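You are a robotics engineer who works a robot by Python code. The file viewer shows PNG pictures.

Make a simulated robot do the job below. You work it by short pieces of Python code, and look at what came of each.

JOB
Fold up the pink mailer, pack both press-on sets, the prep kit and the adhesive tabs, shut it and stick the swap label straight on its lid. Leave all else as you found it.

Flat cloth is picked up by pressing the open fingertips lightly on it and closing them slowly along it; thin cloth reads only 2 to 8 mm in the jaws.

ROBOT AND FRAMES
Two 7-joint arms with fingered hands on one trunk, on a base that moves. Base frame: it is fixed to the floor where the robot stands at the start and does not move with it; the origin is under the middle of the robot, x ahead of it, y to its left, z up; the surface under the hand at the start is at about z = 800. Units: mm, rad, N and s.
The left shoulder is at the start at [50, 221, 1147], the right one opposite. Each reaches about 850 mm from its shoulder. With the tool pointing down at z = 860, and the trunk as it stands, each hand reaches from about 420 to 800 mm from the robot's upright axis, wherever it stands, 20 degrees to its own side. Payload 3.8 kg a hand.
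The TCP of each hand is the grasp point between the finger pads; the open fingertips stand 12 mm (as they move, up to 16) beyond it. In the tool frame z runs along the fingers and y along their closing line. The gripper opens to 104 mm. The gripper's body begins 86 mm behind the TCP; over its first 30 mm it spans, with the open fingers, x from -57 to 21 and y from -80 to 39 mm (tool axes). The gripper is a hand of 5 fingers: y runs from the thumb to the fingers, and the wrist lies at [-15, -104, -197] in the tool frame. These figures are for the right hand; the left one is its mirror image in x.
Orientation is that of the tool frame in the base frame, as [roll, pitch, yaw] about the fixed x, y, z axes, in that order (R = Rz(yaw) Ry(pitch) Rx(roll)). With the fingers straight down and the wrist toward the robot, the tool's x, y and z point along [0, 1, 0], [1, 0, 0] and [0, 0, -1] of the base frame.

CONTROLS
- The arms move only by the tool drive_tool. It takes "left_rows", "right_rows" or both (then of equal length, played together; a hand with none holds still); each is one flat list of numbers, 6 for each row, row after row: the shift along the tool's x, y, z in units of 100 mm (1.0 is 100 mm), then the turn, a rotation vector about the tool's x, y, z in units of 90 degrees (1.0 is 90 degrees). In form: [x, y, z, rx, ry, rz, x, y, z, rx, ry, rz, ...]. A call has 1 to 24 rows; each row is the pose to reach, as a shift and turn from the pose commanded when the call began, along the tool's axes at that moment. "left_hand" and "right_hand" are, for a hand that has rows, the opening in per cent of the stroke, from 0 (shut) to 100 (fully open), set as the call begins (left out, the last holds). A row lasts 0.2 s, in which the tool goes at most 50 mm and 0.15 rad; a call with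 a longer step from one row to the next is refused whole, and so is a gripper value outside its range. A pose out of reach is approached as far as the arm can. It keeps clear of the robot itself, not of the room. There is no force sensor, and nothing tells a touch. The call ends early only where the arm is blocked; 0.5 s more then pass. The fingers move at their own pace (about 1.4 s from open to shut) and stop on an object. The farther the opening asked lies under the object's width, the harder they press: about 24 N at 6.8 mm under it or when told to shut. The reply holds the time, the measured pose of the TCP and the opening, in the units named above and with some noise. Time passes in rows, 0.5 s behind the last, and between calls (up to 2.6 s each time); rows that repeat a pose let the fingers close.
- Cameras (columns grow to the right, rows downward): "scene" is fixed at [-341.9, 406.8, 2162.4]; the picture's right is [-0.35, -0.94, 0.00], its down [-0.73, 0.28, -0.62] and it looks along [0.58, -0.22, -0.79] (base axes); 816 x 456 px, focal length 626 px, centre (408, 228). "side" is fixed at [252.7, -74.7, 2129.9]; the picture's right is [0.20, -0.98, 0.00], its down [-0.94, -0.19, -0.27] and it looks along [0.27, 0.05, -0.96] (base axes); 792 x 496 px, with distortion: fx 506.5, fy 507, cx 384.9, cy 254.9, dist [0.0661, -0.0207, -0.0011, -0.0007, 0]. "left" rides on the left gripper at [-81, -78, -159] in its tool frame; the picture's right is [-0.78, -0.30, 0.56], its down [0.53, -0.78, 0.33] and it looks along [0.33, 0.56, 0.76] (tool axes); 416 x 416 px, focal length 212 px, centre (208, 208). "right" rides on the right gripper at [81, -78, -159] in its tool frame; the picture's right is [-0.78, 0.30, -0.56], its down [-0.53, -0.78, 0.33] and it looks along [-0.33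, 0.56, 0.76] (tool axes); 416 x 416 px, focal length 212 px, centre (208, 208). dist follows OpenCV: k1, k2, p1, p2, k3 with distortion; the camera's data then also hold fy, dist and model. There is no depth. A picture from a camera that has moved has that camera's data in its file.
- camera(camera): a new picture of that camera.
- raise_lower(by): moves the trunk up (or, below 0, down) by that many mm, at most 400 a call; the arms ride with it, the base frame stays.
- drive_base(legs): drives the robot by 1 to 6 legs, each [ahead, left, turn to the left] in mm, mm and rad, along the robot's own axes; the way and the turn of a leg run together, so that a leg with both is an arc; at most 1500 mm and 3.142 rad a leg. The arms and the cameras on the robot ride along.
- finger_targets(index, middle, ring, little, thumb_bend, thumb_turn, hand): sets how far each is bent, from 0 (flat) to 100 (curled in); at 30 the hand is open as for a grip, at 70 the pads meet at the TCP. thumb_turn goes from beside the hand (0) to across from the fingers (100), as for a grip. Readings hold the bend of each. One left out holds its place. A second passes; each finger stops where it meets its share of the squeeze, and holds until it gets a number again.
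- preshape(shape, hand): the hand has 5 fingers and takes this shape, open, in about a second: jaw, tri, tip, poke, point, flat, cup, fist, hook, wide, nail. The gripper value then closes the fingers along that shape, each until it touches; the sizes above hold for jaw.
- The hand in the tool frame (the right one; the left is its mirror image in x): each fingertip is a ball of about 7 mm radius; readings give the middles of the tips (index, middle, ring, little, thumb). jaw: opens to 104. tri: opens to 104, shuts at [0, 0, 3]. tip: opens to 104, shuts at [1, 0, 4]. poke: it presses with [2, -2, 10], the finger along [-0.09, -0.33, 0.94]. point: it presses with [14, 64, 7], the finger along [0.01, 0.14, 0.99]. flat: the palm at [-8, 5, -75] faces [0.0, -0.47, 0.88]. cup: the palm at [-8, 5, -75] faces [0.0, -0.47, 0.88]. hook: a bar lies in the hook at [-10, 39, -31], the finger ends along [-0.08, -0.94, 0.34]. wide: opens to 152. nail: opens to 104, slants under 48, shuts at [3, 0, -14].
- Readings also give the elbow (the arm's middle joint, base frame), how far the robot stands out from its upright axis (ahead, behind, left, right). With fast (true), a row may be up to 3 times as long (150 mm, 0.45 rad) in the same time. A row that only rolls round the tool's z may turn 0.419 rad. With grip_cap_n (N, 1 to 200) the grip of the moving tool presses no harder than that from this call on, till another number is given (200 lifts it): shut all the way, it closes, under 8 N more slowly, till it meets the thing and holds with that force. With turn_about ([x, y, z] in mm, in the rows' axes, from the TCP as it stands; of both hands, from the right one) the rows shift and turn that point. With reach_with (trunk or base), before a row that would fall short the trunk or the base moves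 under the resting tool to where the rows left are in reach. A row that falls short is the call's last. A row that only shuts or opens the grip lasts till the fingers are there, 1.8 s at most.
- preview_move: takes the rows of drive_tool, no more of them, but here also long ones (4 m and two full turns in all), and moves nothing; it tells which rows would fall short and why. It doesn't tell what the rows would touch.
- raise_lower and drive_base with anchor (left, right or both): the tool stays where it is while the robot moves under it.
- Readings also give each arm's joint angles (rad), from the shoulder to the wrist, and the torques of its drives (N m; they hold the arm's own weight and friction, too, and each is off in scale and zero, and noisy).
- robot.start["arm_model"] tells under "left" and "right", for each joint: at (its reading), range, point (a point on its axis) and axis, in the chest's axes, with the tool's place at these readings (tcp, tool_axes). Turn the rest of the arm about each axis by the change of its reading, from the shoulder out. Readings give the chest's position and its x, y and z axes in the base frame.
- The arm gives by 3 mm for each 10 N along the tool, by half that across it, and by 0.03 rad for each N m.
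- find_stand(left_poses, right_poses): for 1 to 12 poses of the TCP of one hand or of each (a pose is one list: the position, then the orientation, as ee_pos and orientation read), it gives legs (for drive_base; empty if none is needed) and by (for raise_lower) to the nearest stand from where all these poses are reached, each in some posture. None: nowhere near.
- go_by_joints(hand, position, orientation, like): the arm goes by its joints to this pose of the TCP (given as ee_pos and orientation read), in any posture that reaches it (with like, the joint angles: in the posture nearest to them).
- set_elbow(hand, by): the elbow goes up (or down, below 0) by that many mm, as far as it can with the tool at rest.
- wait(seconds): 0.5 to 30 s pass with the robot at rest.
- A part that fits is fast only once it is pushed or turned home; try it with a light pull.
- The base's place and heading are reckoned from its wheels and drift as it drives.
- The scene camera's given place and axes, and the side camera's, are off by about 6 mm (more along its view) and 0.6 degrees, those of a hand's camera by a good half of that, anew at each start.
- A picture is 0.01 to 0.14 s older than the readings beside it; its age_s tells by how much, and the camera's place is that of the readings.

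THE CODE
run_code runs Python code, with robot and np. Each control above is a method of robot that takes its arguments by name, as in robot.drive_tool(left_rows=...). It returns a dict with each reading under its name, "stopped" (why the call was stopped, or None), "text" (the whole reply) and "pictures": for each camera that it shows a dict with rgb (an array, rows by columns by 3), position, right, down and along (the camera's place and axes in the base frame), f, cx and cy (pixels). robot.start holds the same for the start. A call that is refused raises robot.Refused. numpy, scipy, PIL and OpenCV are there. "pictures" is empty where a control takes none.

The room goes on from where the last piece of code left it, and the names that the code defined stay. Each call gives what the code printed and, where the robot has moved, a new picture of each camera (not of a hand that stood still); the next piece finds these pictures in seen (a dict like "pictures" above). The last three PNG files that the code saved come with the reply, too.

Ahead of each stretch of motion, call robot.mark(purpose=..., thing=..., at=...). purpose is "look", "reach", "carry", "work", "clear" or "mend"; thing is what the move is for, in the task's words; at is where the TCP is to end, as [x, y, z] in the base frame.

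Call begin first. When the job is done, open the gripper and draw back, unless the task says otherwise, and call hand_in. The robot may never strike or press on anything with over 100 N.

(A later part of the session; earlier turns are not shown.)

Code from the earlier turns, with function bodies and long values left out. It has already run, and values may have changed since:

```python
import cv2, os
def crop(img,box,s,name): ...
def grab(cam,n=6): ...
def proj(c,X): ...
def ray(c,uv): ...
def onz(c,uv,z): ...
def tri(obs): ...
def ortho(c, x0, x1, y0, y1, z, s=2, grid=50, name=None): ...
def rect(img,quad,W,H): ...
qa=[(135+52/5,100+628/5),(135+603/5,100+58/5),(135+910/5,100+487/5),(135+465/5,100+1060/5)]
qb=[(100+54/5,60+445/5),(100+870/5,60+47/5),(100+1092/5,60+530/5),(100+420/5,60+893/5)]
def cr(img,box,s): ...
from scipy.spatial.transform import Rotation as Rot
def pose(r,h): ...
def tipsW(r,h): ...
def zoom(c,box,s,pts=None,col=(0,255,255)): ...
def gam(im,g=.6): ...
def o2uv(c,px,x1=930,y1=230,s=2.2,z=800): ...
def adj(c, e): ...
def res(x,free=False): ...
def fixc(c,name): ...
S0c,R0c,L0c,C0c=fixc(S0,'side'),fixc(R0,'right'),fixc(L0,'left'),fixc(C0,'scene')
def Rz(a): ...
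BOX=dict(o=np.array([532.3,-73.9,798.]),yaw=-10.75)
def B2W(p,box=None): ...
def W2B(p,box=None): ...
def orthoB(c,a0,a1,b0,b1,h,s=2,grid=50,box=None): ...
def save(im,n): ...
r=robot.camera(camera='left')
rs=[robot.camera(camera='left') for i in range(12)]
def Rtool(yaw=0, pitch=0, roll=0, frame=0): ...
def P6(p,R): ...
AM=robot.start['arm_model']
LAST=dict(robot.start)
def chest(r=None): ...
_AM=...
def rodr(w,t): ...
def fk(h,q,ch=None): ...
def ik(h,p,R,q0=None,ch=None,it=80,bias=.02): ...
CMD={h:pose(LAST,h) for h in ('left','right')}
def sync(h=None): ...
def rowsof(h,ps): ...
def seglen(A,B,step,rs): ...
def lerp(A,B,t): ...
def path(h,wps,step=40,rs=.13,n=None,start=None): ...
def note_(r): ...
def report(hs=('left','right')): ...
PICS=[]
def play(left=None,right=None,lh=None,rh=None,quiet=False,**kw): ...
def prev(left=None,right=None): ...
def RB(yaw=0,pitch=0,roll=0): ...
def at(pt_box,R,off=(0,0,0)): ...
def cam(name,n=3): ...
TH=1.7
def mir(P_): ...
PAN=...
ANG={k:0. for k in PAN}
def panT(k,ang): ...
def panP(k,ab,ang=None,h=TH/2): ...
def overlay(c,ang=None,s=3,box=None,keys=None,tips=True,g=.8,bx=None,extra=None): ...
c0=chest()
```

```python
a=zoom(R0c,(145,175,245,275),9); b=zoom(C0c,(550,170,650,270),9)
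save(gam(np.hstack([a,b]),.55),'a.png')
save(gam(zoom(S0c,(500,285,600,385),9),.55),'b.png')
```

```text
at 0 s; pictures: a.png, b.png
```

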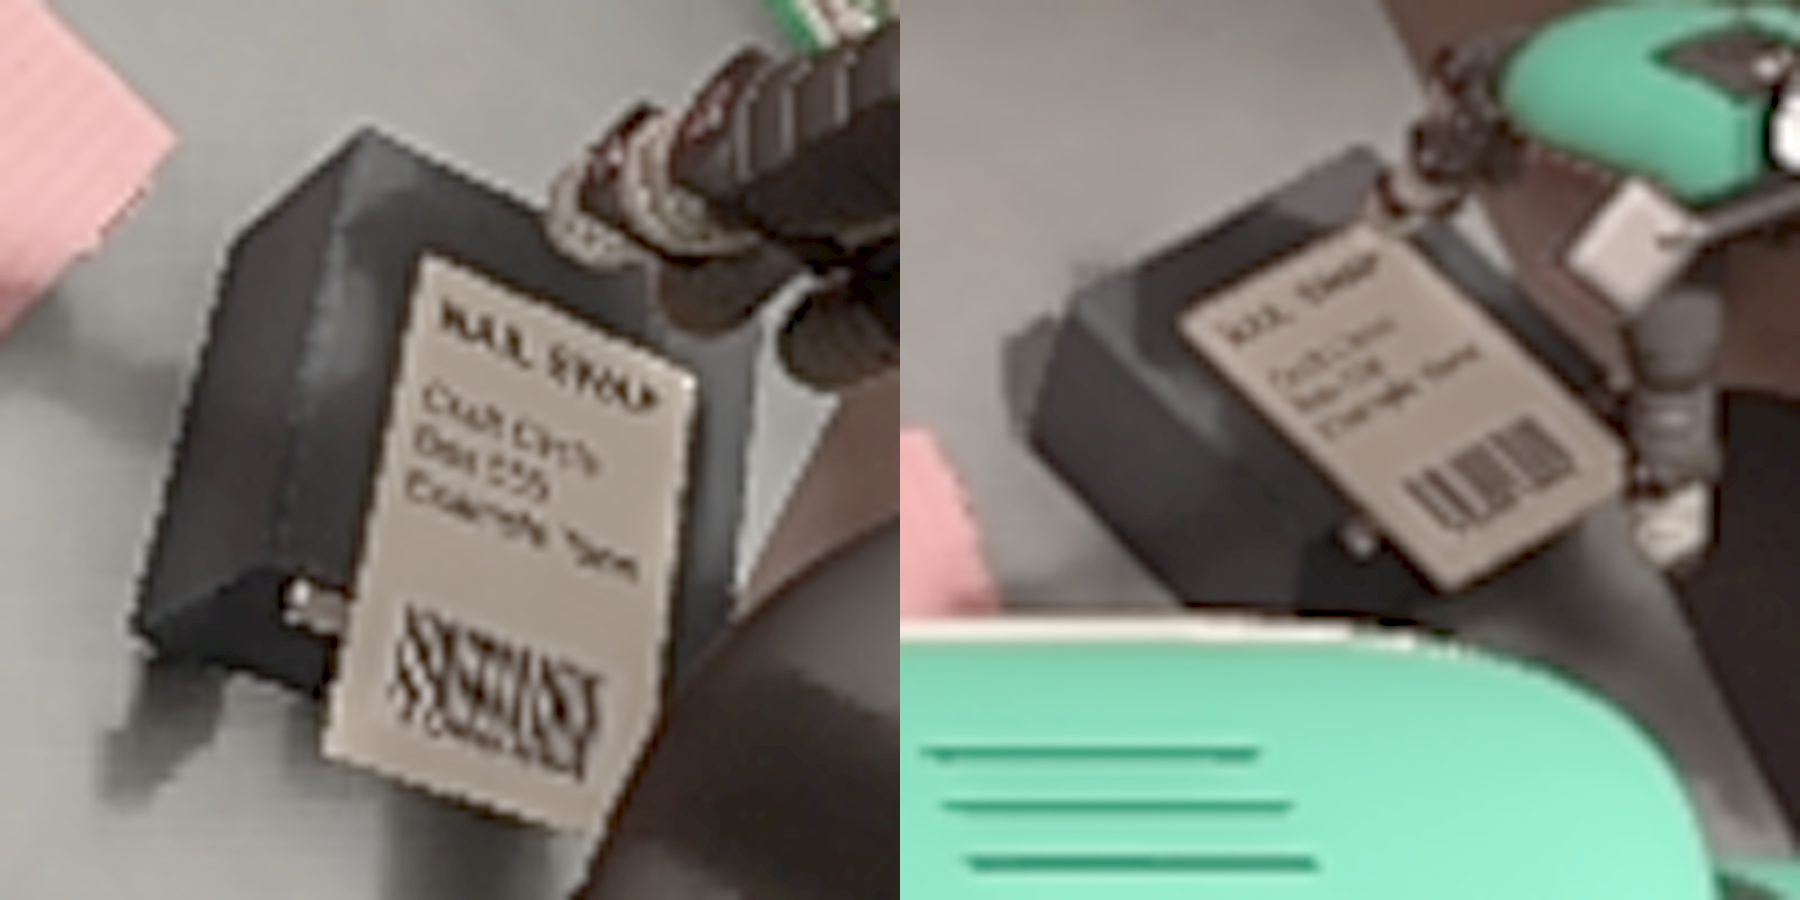

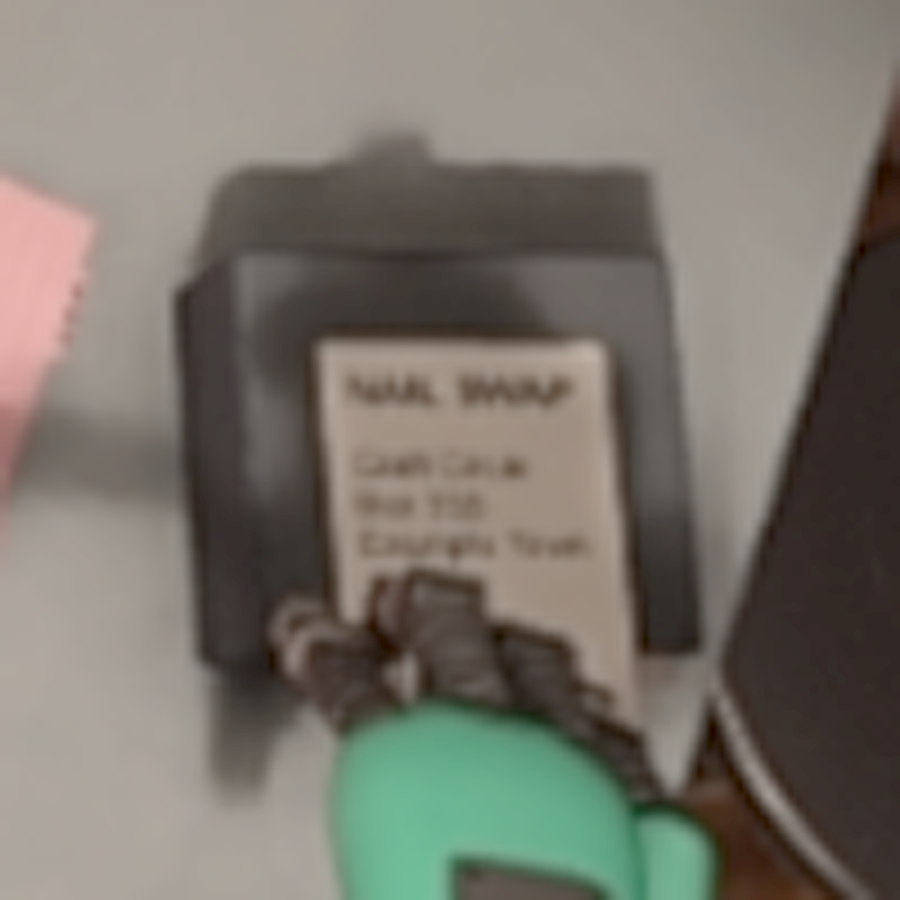

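```python
r_=lambda u,v:(R0c,(145+u/9,175+v/9)); c_=lambda u,v:(C0c,(550+(u-900)/9,170+v/9)); s_=lambda u,v:(S0c,(500+u/9,285+v/9))
for nm,obs in dict(lab_farL=[r_(422,252),c_(1178,318),s_(316,340)],lab_farR=[r_(700,372),c_(1365,215),s_(606,340)],lab_nearL=[r_(322,750),c_(1447,593)],lab_nearR=[r_(595,840),c_(1645,470)],
   top_farL=[r_(365,126),c_(1075,292),s_(234,252)],top_nearL=[r_(272,566),c_(1315,520)],bot_farL=[r_(230,245),c_(1028,440),s_(176,295)]).items():
    X,e=tri(obs); print(nm,X.round(1),W2B(X).round(1),e)
print(W2B(onz(R0c,(145+132/9,175+628/9),798)))
NAT=np.array([0.9,0.6,-1.0,1.8,0.5,-1.2,0.7])
for dz,dx in ((0,0),(-100,0),(-100,40)):
    ch=(c0[0]+[dx,0,dz],c0[1])
    for nm,h,ps in (('scoop far','right',at((235,-75,10),RB(0))),('front','right',at((-150,0,10),RB(0))),('front y45','right',at((-150,0,10),RB(45))),('side y90','right',at((-30,-200,10),RB(90))),('hold','left',at((-80,100,15),RB(0))),('hold90','left',at((-20,60,15),RB(-90)))):
        q,e,er,pts=ik(h,*ps,q0=NAT,ch=ch,it=150); print(dz,dx,nm,q.round(2),round(e,1),round(er,1),'elbow',pts[3].round(0))
```

```text
lab_farL [ 511.4 -399.8  872.3] [  40.3 -324.1   74.3] [array([ 0.1, -0.4]), array([-0. ,  0.3]), array([0.2, 0.1])]
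lab_farR [ 528.7 -477.1  869.9] [  71.7 -396.8   71.9] [array([-0.5, -0.3]), array([ 0.7, -0. ]), array([-0.1, -0.3])]
lab_nearL [ 402.  -427.1  860.7] [ -62.1 -371.3   62.7] [array([0. , 0.2]), array([-0.2, -0.1])]
lab_nearR [ 394.1 -469.6  908. ] [ -62.  -414.5  110. ] [array([1.1, 1.5]), array([-1.3, -0. ])]
top_farL [ 530.6 -375.   873.6] [  54.5 -296.2   75.6] [array([ 0.2, -0.3]), array([-0.3,  0.2]), array([0.3, 0.3])]
top_nearL [ 425.1 -394.5  879.6] [ -45.5 -335.    81.6] [array([ 0.1, -1.1]), array([0.6, 0.5])]
bot_farL [ 530.8 -376.3  800.9] [  55.  -297.3    2.9] [array([ 0.7, -0.5]), array([0.1, 0.6]), array([-0.2,  0.1])]
[ -41.34419757 -336.27356512    0.        ]
0 0 scoop far [ 1.31  0.21 -1.01  0.59  0.61 -0.93  0.61] 0.0 0.0 elbow [ 325. -257. 1048.]
0 0 front [ 0.75  0.57 -1.21  2.25  0.13 -1.8   1.43] 0.0 0.0 elbow [ 209. -356.  938.]
0 0 front y45 [ 0.79  0.85 -1.15  2.29  0.51 -1.19  0.73] 0.0 0.0 elbow [ 188. -424.  984.]
0 0 side y90 [ 0.7   1.1  -0.71  1.68  1.74 -1.19 -1.11] 0.0 0.0 elbow [ 149. -474. 1032.]
0 0 hold [ 1.    0.66 -1.25  2.03  0.45 -1.36  1.09] 0.0 0.0 elbow [245. 377. 992.]
0 0 hold90 [ 1.19  0.35 -1.14  1.23  1.59 -1.27 -1.08] 0.0 0.0 elbow [ 302.  296. 1014.]
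-100 0 scoop far [ 1.44  0.31 -1.04  0.79  0.71 -1.14  0.63] 0.0 0.0 elbow [ 330. -285.  983.]
-100 0 front [ 1.82  0.6  -1.8   2.35  0.91 -1.64  1.97] 0.0 0.0 elbow [ 307. -363. 1067.]
-100 0 front y45 [ 1.26  0.92 -1.29  2.41  0.84 -1.28  0.88] 0.0 0.0 elbow [ 235. -436.  966.]
-100 0 side y90 [ 0.92  1.2  -0.74  1.78  1.85 -1.31 -0.97] 0.0 0.0 elbow [ 154. -486.  972.]
-100 0 hold [ 1.49  0.72 -1.46  2.12  0.8  -1.4   1.24] 0.0 0.0 elbow [285. 391. 997.]
-100 0 hold90 [ 1.37  0.4  -1.16  1.33  1.71 -1.35 -0.94] 0.0 0.0 elbow [318. 310. 964.]
-100 40 scoop far [ 1.38  0.48 -1.11  1.13  0.73 -1.23  0.78] 0.0 0.0 elbow [ 351. -334.  971.]
-100 40 front [ 1.9   0.56 -1.86  2.46  0.96 -1.66  2.12] 0.0 0.0 elbow [ 351. -352. 1086.]
-100 40 front y45 [ 1.26  0.95 -1.33  2.49  0.79 -1.33  0.97] 17.9 2.5 elbow [ 268. -442.  968.]
-100 40 side y90 [ 0.73  1.33 -0.61  1.94  1.9  -1.24 -0.96] 0.0 0.0 elbow [ 159. -501.  988.]
-100 40 hold [ 1.52  0.75 -1.51  2.26  0.79 -1.44  1.35] 0.0 0.0 elbow [ 320.  399. 1004.]
-100 40 hold90 [ 1.34  0.5  -1.18  1.54  1.7  -1.31 -0.83] 0.0 0.0 elbow [346. 335. 958.]
at 0 s; pictures: none, as the robot has not moved
```

```python
def gbj(h,ps,q0=NAT):
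    q,e,er,pts=ik(h,*ps,q0=q0,it=150); print('ik',q.round(2),round(e,1),round(er,1),pts[3].round(0))
    v=P6(*ps); r=note_(robot.go_by_joints(hand=h,position=v[:3],orientation=v[3:],like=[float(x) for x in q]))
    CMD[h]=(np.array(ps[0]),ps[1]); print('stopped:',r['stopped']); report([h]); return r
def mark(purpose,thing,p): robot.mark(purpose=purpose,thing=thing,at=[float(x) for x in (p[0] if isinstance(p,tuple) else p)])
mark('reach','pink mailer (hold its base)',B2W((-39,25,15)))
gbj('left',at((-39,25,200),RB(0)))
mark('reach','pink mailer (lid flap)',B2W((235,-80,10)))
gbj('right',at((200,-110,210),RB(-10)))
r=note_(robot.raise_lower(by=-70)); print(r['text'])
```

```text
ik [ 1.85  0.42 -1.57  1.86  1.09 -1.4   1.3 ] 0.0 0.0 [ 327.  313. 1184.]
stopped: None
left box [-37.9  25.5 199.2] err(box ax) [ 1.1  0.5 -0.8] rot [ 0.2 -0.1 -0.1] open 103.9 q [ 1.8   0.42 -1.52  1.86  1.05 -1.44  1.28] tq [13.79, 1.1, 5.93, 1.09, -0.96, 0.01, 0.29]
   tips box [[20.1, 20.1, 196.4], [20.8, 36.3, 195.6], [22.6, 52.8, 199.2], [18.8, 67.7, 218.5], [-97.2, 25.7, 197.7]] bend [30.0, 30.0, 30.0, 30.0, 30.0, 97.0]
ik [ 1.66  0.52 -1.28  1.11  0.9  -1.39  0.92] 0.0 0.0 [ 318. -343. 1140.]
stopped: None
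right box [ 199.2 -110.4  209.3] err(box ax) [-0.8 -0.4 -0.7] rot [ 0.1  0.  -0.2] open 103.5 q [ 1.62  0.51 -1.21  1.11  0.85 -1.41  0.9 ] tq [16.99, 0.58, 7.72, 2.1, -0.62, 0.55, -0.05]
   tips box [[257.4, -114.9, 206.0], [254.7, -131.6, 205.3], [251.5, -148.9, 208.8], [248.4, -162.7, 227.7], [141.1, -99.3, 207.8]] bend [30.0, 30.0, 30.0, 30.0, 30.0, 97.0]
clock: 10.0
left_ee_pos: [497.5, -41.2, 929.4]
left_orientation: [3.139, -0.003, 1.38]
left_opening: 103.9
left_shape: jaw
left_bend: [30.0, 30.0, 30.0, 30.0, 30.0, 97.0]
left_fingertips: [[-5.3, 58.0, 2.9], [10.9, 58.7, 3.7], [27.5, 60.5, 0.2], [42.4, 56.7, -19.1], [0.1, -59.3, 1.4]]
left_joint angles: [1.429, 0.291, -1.044, 1.948, 0.703, -1.82, 1.065]
left_joint torques: [13.34, 0.41, 4.64, 2.74, -0.81, 0.29, 0.34]
left_elbow: [347.7, 281.2, 973.8]
right_ee_pos: [706.8, -218.3, 940.9]
right_orientation: [3.139, 0.003, 1.207]
right_opening: 103.5
right_shape: jaw
right_bend: [30.0, 30.0, 30.0, 30.0, 30.0, 97.0]
right_fingertips: [[5.9, 58.1, 3.2], [-11.0, 58.4, 3.9], [-28.6, 58.3, 0.3], [-42.7, 57.7, -18.6], [0.6, -59.1, 1.6]]
right_joint angles: [1.414, 0.396, -0.646, 1.279, 0.422, -1.656, 0.721]
right_joint torques: [15.74, 0.93, 5.68, 3.88, -0.52, 0.61, -0.03]
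right_elbow: [341.5, -316.6, 984.5]
trunk travel left (down, up): [-155.0, 301.0]
robot x, y, heading: [-0.7, -1.7, 0.002]
stands out: [778.0, 316.0, 345.0, 395.0]
chest position: [38.0, 0.5, 1077.4]
chest axes: [[0.972, 0.0, -0.2351], [0.0, 1.0, 0.0], [0.2351, 0.0, 0.972]]
at 10 s; pictures: scene, right, left, side
```

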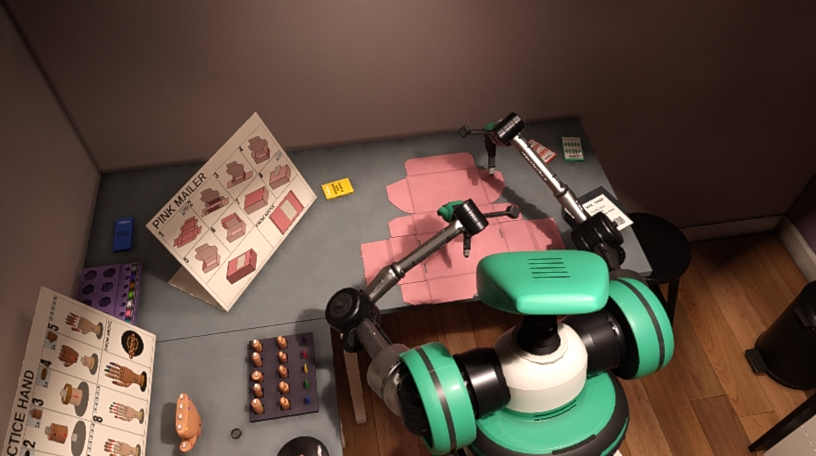

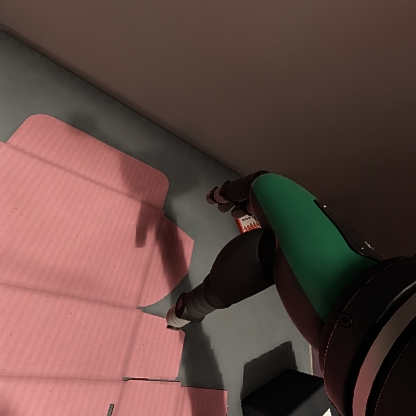

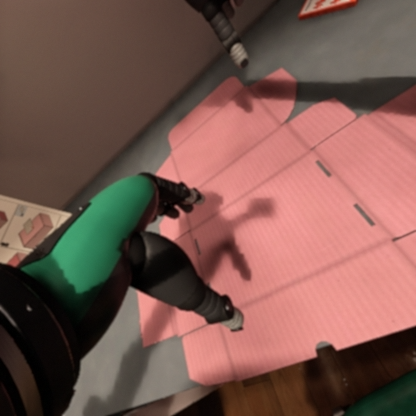

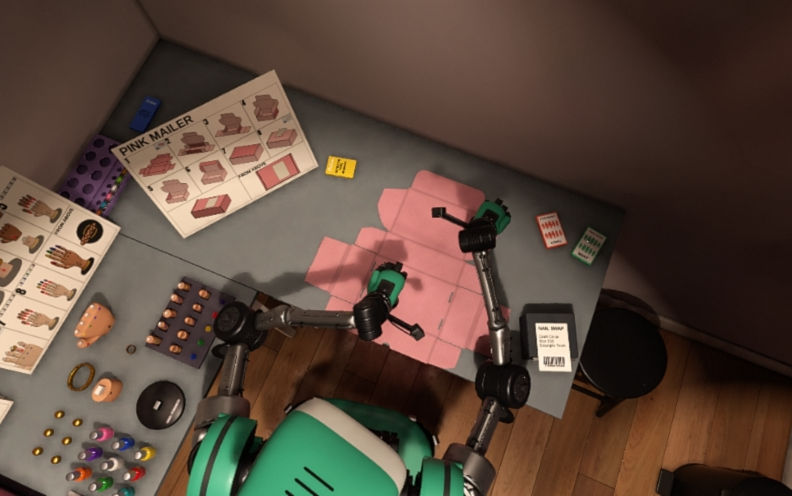

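```python
sync()
L1=cam('left',5); R1=cam('right',5)
save(overlay(L1,s=3),'a.png'); save(overlay(R1,s=3),'b.png')
```

```text
at 10 s; pictures: a.png, b.png
```

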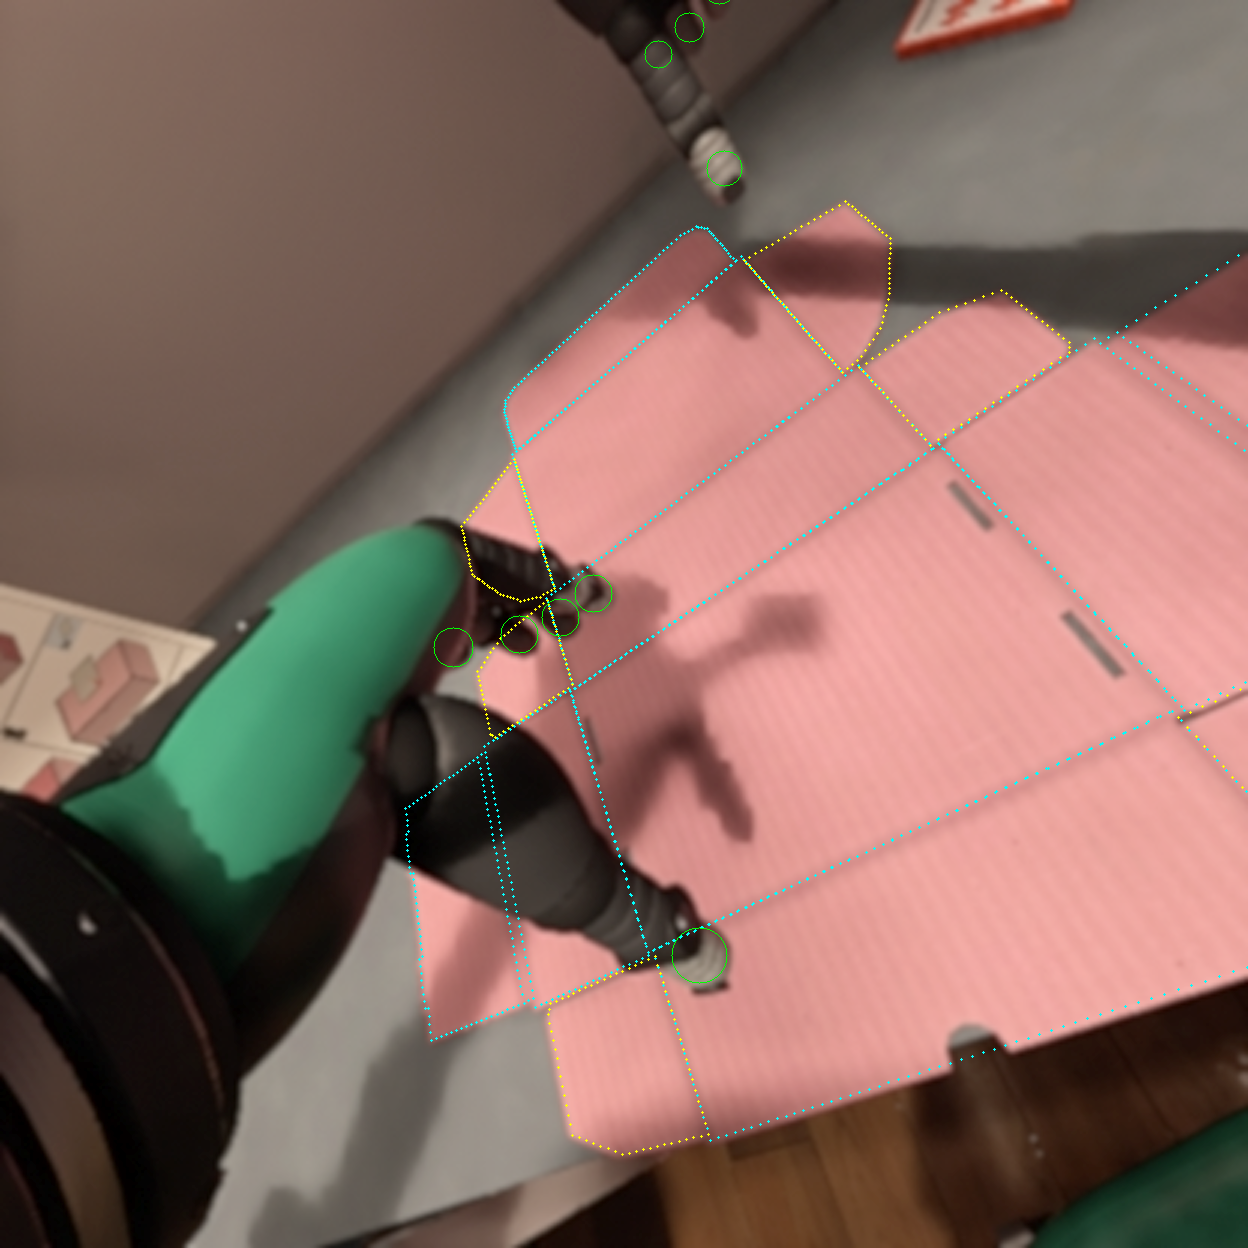

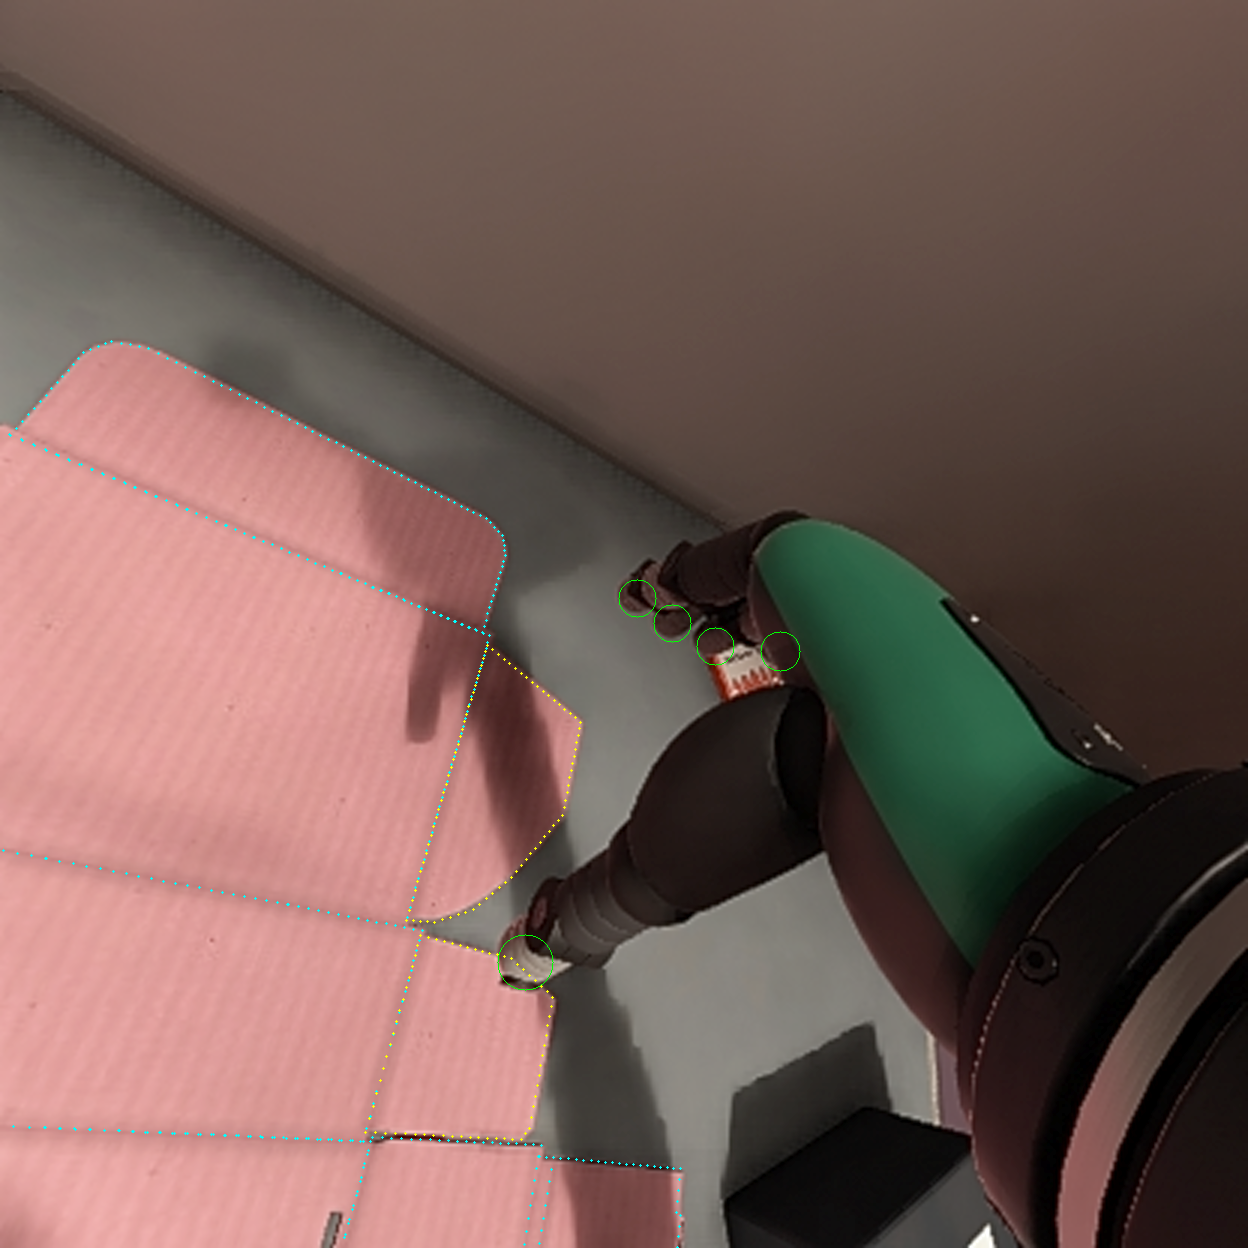

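```python
r=note_(robot.preshape(shape='nail',hand='right')); print(LAST['right_fingertips'],LAST['right_opening'],LAST['right_bend'])
mark('reach','pink mailer (hold its base)',B2W((-39,25,15)))
pl=path('left',[at((-39,25,24),RB(0))],step=30); pr=path('right',[at((232,-75,45),RB(-15,-5))],step=30,n=len(pl))
prev(pl,pr)
play(pl+pl[-1:],pr,lh=45,rh=38)
for h in ('left','right'): print(h,LAST[h+'_fingertips'],LAST[h+'_elbow'],LAST['chest position'])
```

```text
[[-0.2, 55.9, 2.9], [-10.2, -3.2, -42.9], [-24.8, -8.6, -51.5], [-36.4, -9.5, -54.3], [0.6, -59.1, 1.6]] 101.5 [31.0, 90.0, 92.0, 92.0, 30.0, 97.0]
every row is in reach
["left joints allow a turn about the tool's z of: [3.84, -1.92]", "right joints allow a turn about the tool's z of: [0.524, -1.047]"]
left box [-39.3  21.5  23.6] err(box ax) [-0.3 -3.5 -0.4] rot [-0.3  0.2  0.3] open 47.1 q [ 1.24  0.35 -1.18  1.95  0.52 -1.64  1.11] tq [12.4, -0.39, 5.33, 4.36, -0.79, 0.16, 0.33]
   tips box [[-9.2, 16.4, 19.6], [-8.1, 32.8, 19.7], [-7.7, 48.4, 23.5], [-6.3, 63.1, 35.1], [-69.8, 21.1, 21.5]] bend [53.0, 52.0, 52.0, 52.0, 51.0, 100.0]
right box [232.8 -74.2  42.8] err(box ax) [ 0.8  0.8 -2.2] rot [ 0.1 -0.1  0.2] open 40.8 q [ 1.43  0.21 -0.69  0.87  0.35 -1.44  0.78] tq [16.93, 0.85, 4.78, 5.53, -0.42, 0.46, -0.04]
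   tips box [[259.0, -79.5, 55.2], [230.8, -82.7, 91.1], [224.8, -98.1, 100.2], [222.0, -107.7, 105.8], [209.5, -67.3, 61.1]] bend [66.0, 93.0, 95.0, 96.0, 44.0, 100.0]
left [[-5.3, 30.1, 4.0], [11.1, 31.3, 3.8], [26.7, 31.8, -0.1], [41.3, 33.2, -11.8], [-0.3, -30.5, 2.2]] [322.0, 293.8, 925.2] [38.4, 1.3, 1076.9]
right [[1.6, 25.5, -14.7], [-8.6, -4.0, -48.2], [-25.0, -6.6, -57.1], [-35.0, -7.3, -62.7], [0.7, -25.8, -16.1]] [351.7, -260.1, 982.0] [38.4, 1.3, 1076.9]
at 12 s; pictures: scene, right, left, side
```

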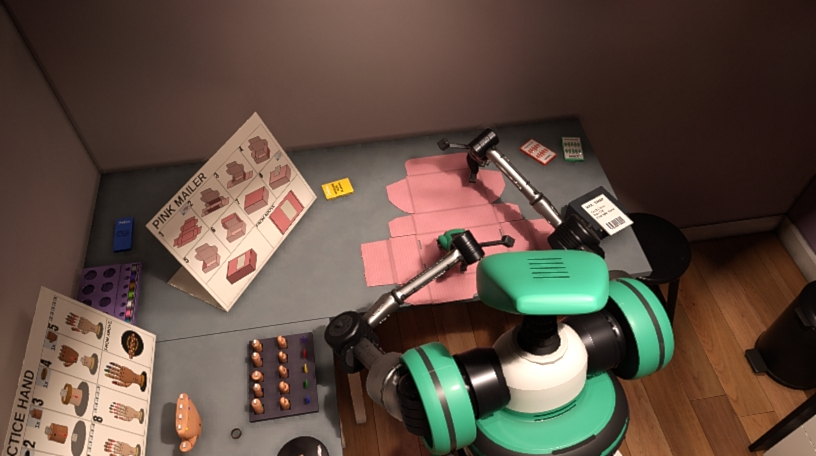

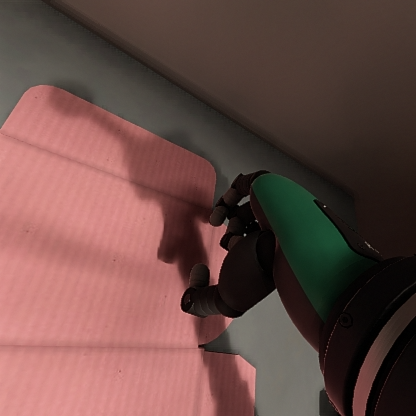

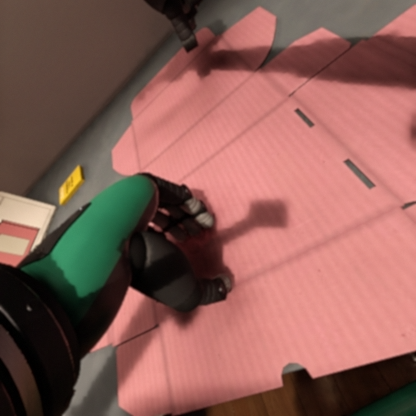

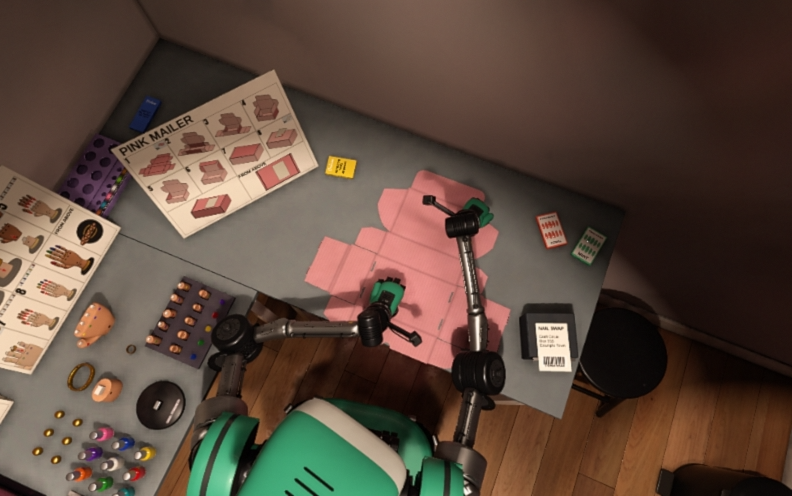

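```python
def cmd_from_preview(h,apply=True):
    def tp(row):
        r=robot.preview_move(**{h+'_rows':row}); k=[k for k in r if k.startswith(h+' fingertips')][0]; return np.array(r[k])
    t0=tp([0]*6); M=np.stack([(tp(list(np.eye(3)[i]*10)+[0,0,0])-t0).mean(0)/1000 for i in range(3)],1)
    u,_,vt=np.linalg.svd(M); R=u@vt; p=(t0-np.array(LAST[h+'_fingertips'])@R.T).mean(0)
    print(h,'cmd diff',(p-CMD[h][0]).round(1),np.degrees(Rot.from_matrix(R@CMD[h][1].T).as_rotvec()).round(2),np.linalg.norm(M,axis=0).round(3))
    if apply and abs(np.linalg.norm(M,axis=0)-1).max()<.01: CMD[h]=(p,R)
cmd_from_preview('left'); cmd_from_preview('right')
report()
R2=cam('right',8); L2=cam('left',8)
a=zoom(R2,(170,165,280,325),7,tipsW(LAST,'right')); b=zoom(L2,(130,0,240,160),7,tipsW(LAST,'right'))
save(np.hstack([gam(a,.45),gam(b,.6)]),'a.png')
```

```text
left cmd diff [ 0.6 -1.1 -1.7] [-0.14  0.18  0.2 ] [1. 1. 1.]
right cmd diff [ 1.2 -0.5 -3.5] [0.22 0.08 0.09] [1. 1. 1.]
left box [-39.3  21.5  23.6] err(box ax) [-1.1 -2.5  1.3] rot [-0.2  0.   0.1] open 47.1 q [ 1.24  0.35 -1.18  1.95  0.52 -1.64  1.11] tq [12.4, -0.39, 5.33, 4.36, -0.79, 0.16, 0.33]
   tips box [[-9.2, 16.4, 19.6], [-8.1, 32.8, 19.7], [-7.7, 48.4, 23.5], [-6.3, 63.1, 35.1], [-69.8, 21.1, 21.5]] bend [53.0, 52.0, 52.0, 52.0, 51.0, 100.0]
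right box [232.8 -74.2  42.8] err(box ax) [-0.4  1.1  1.3] rot [-0.1 -0.2  0.1] open 40.8 q [ 1.43  0.21 -0.69  0.87  0.35 -1.44  0.78] tq [16.93, 0.85, 4.78, 5.53, -0.42, 0.46, -0.04]
   tips box [[259.0, -79.5, 55.2], [230.8, -82.7, 91.1], [224.8, -98.1, 100.2], [222.0, -107.7, 105.8], [209.5, -67.3, 61.1]] bend [66.0, 93.0, 95.0, 96.0, 44.0, 100.0]
at 12 s; pictures: scene, side, a.png
```

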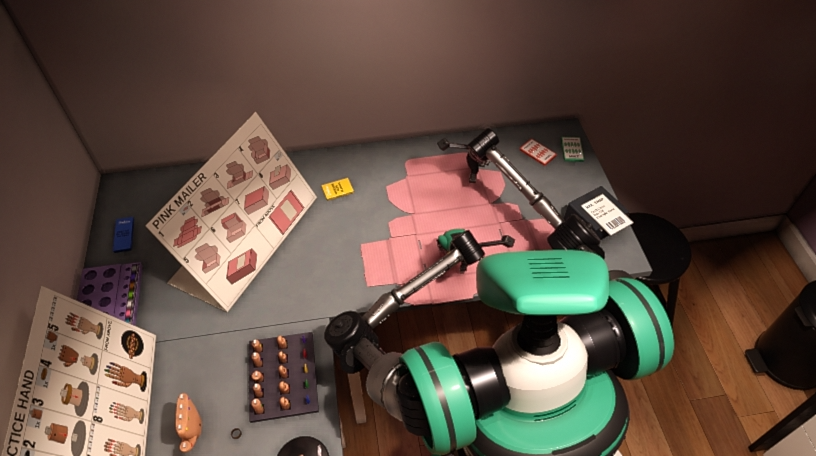

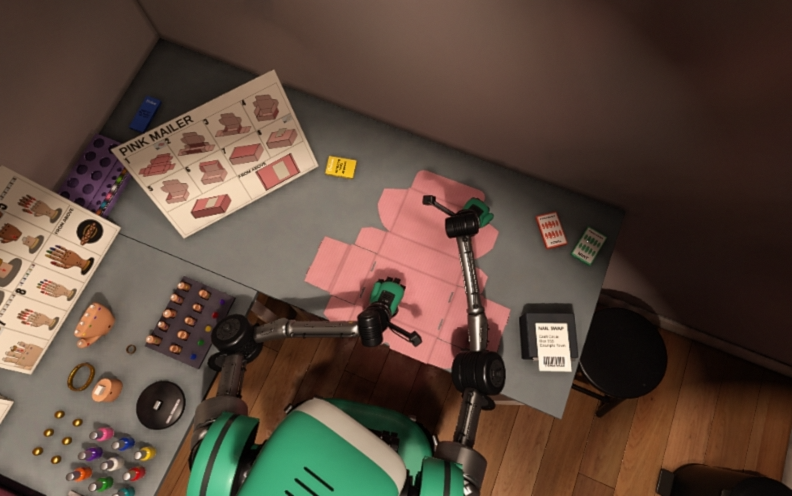

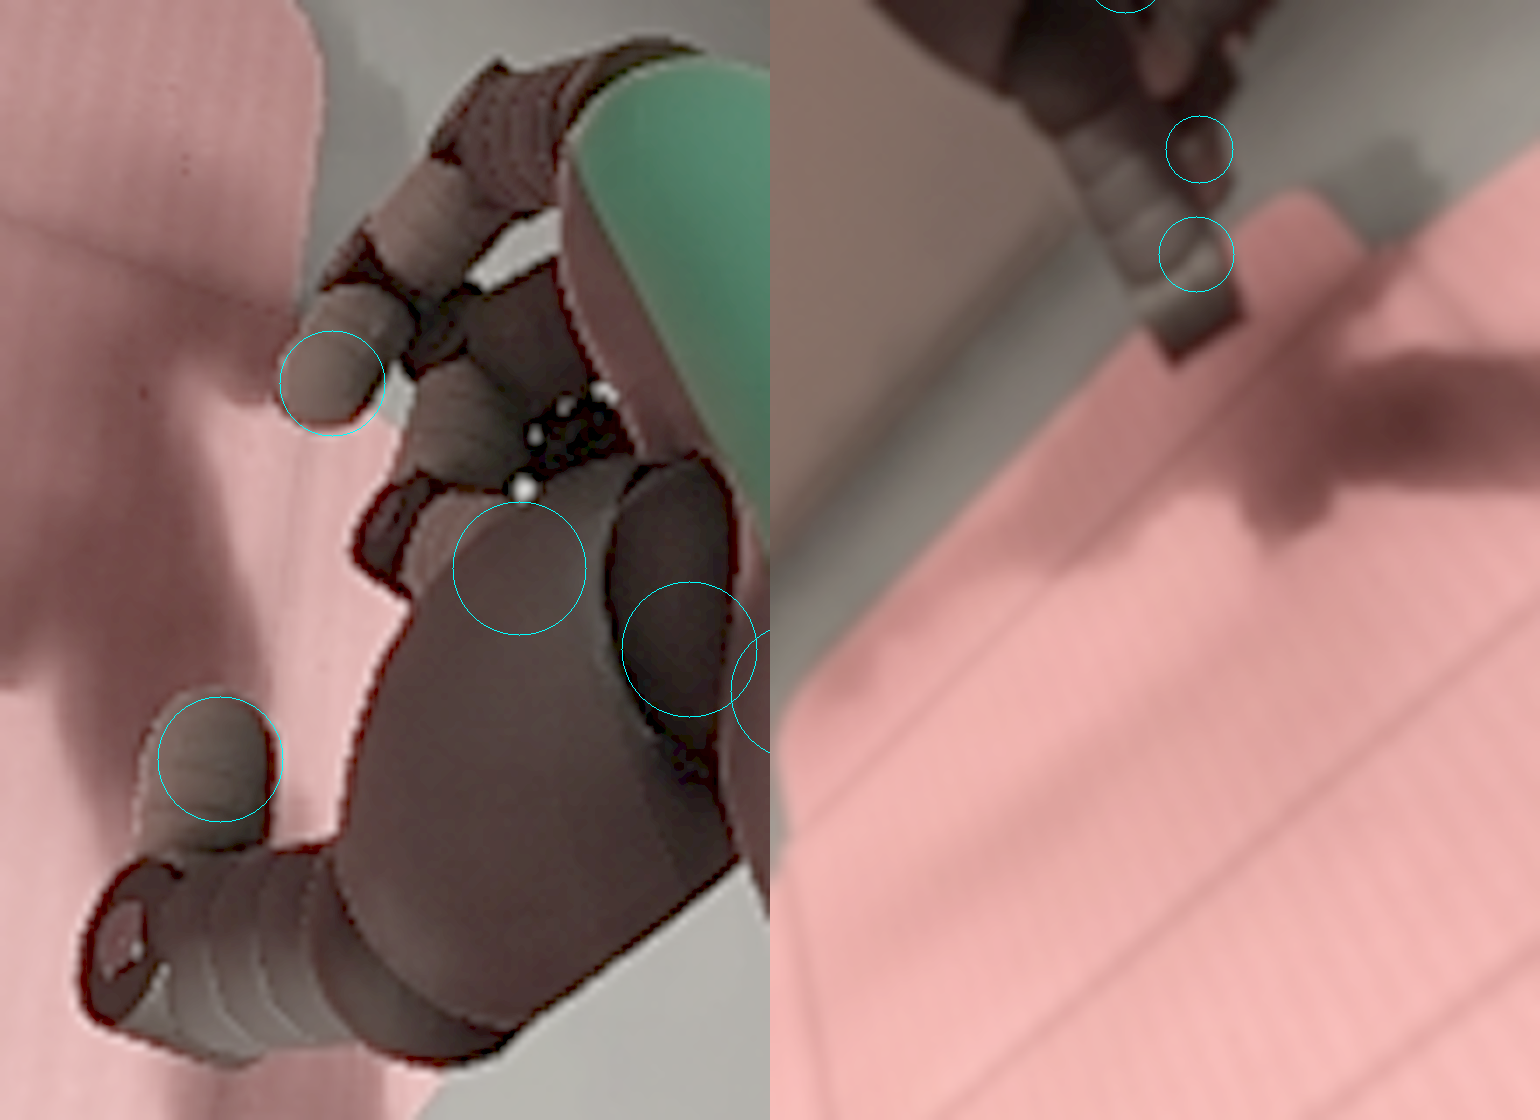

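```python
def toolcam(c,ps):
    p,R=ps; c=dict(c); c['position']=R.T@(c['position']-p)
    for k in ('right','down','along'): c[k]=R.T@c[k]
    return c
psR1=(np.array([706.8,-218.3,940.9]),Rot.from_euler('xyz',[3.139,0.003,1.207]).as_matrix())
a=zoom(L1,(215,20,275,80),14); b=zoom(R1,(150,290,210,350),14)
save(np.hstack([gam(a,.5),gam(b,.5)]),'a.png')
a=zoom(L2,(180,185,250,255),12,tipsW(LAST,'left')); b=zoom(L2,(180,250,250,320),12,tipsW(LAST,'left'))
save(np.hstack([gam(a,.5),gam(b,.5)]),'b.png')
```

```text
at 12 s; pictures: a.png, b.png
```

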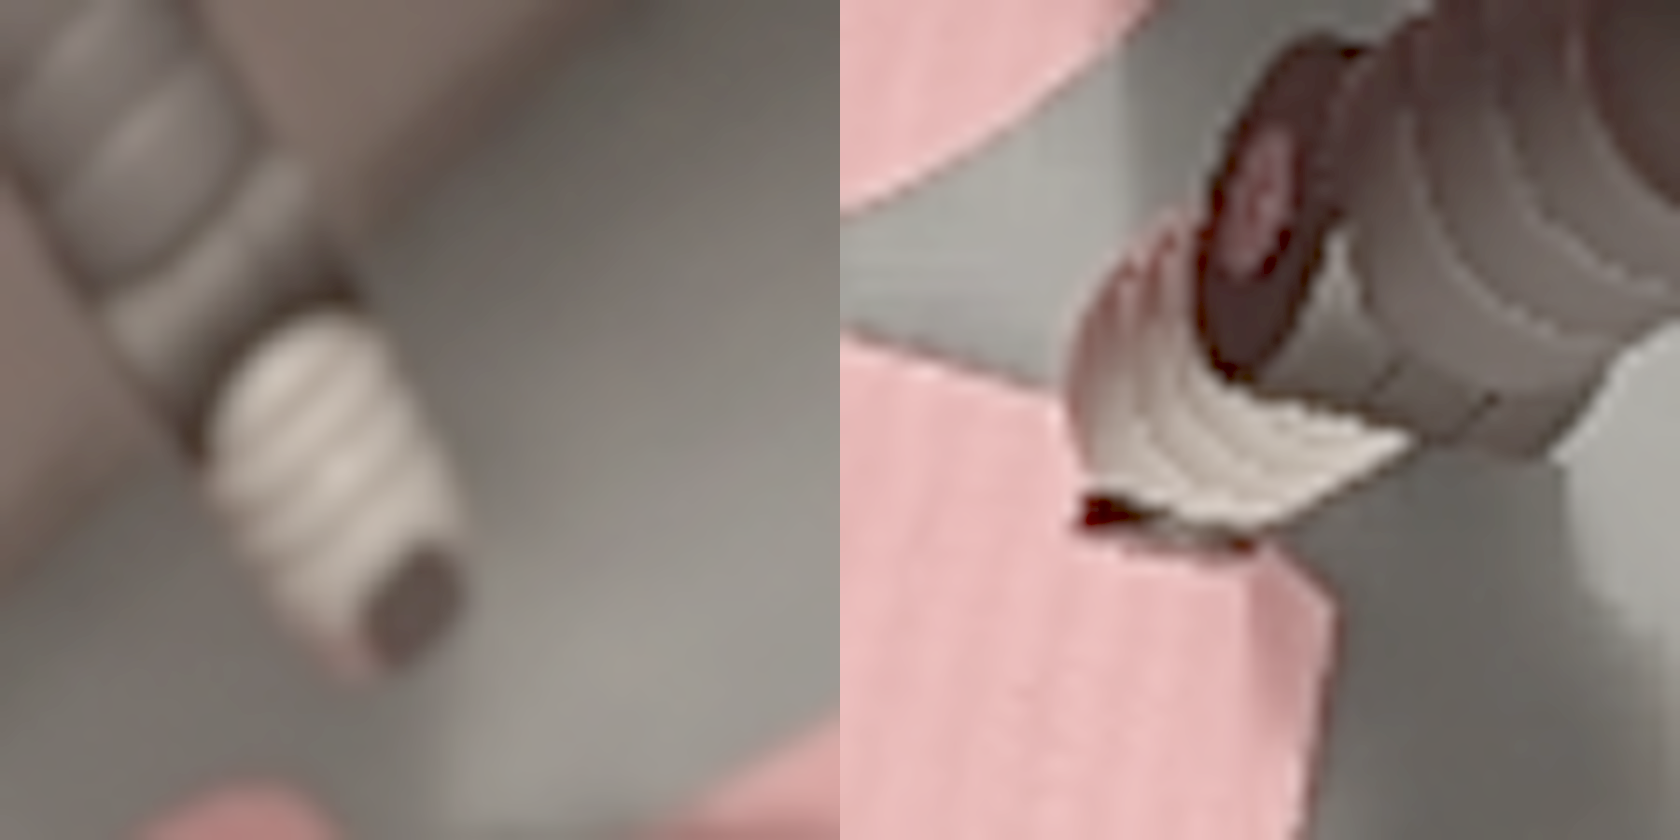

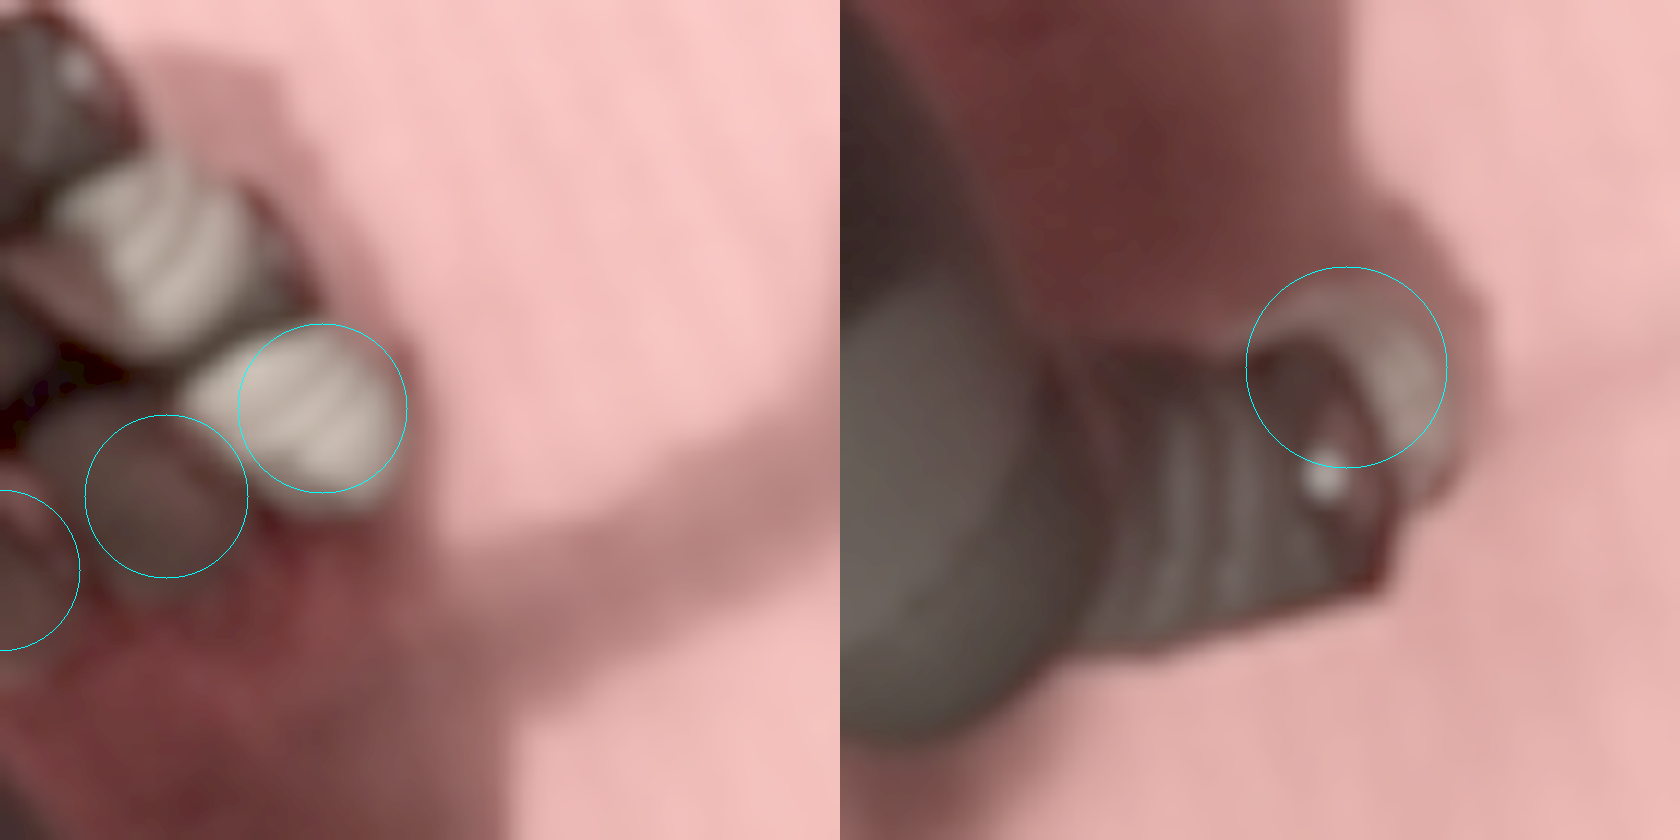

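```python
Rt=toolcam(R2,pose(LAST,'right'))
def onx(c,uv,x): d=ray(c,uv); return c['position']+d*(x-c['position'][0])/d[0]
z7=lambda u,v:(170+u/7,165+v/7)
for nm,uv,x in (('thumb tip end',z7(222,690),0),('thumb pad mid',z7(212,765),0),('thumb IP side',z7(122,940),8),('index end',z7(325,425),1.5),('index pad',z7(345,345),2),('index DIP side',z7(350,255),9),('index PIP side',z7(460,110),12)):
    print(nm,[onx(Rt,uv,x+dx).round(1) for dx in (-2,0,2)])
print(Rt['position'])
# side-on rectification of the finger plane
def planeview(c,x,y0,y1,z0,z1,s=8):
    Y,Z=np.meshgrid(np.arange(y0,y1,1/s),np.arange(z0,z1,1/s)); uv=proj(c,np.stack([np.full_like(Y,x),Y,Z],-1)).astype(np.float32)-.5
    im=gam(cv2.remap(c['rgb'],uv[...,0],uv[...,1],cv2.INTER_CUBIC),.45)
    for y in range(y0,y1,10):
        cv2.putText(im,str(y),(int((y-y0)*s),12),0,.4,(255,255,0),1)
        for z in range(z0,z1,10): cv2.drawMarker(im,(int((y-y0)*s),int((z-z0)*s)),(0,255,255),0,5,1); cv2.putText(im,str(z),(2,int((z-z0)*s)),0,.4,(255,255,0),1)
    return im
save(planeview(Rt,2,-80,80,-90,30),'a.png')
print(tri([(Rt,z7(170,1010)),(toolcam(L2,pose(LAST,'right')),(130+440/7,340/7))]))
print(tri([(Rt,z7(95,1015)),(toolcam(L2,pose(LAST,'right')),(130+405/7,360/7))]))
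```

```text
thumb tip end [array([ -2. , -14.8,  -6. ]), array([  0. , -16.3,  -9.8]), array([  2. , -17.9, -13.7])]
thumb pad mid [array([ -2. , -24.7,  -9.6]), array([  0. , -25.9, -13.4]), array([  2. , -27.2, -17.2])]
thumb IP side [array([  6. , -47.6, -18.3]), array([  8. , -48.4, -22.2]), array([ 10. , -49.2, -26.2])]
index end [array([ -0.5,  20.9, -12.5]), array([  1.5,  18.5, -16.3]), array([  3.5,  16. , -20. ])]
index pad [array([  0. ,  34.1, -11.6]), array([  2. ,  31.2, -15.4]), array([  4. ,  28.4, -19.3])]
index DIP side [array([  7. ,  42. , -18.1]), array([  9. ,  38.7, -22.2]), array([ 11. ,  35.4, -26.2])]
index PIP side [array([ 10. ,  53.6, -40.1]), array([ 12. ,  49.7, -43.6]), array([ 14. ,  45.9, -47.2])]
[  78.17356004  -76.30935837 -161.12030691]
(array([ -1.78207391, -51.78902789, -13.70368183]), [array([-3.2,  0.2]), array([ 0.6, -2.2])])
(array([  5.42109318, -54.7443489 , -14.8555017 ]), [array([-1.4,  0.1]), array([ 0.3, -0.9])])
at 12 s; pictures: a.png
```

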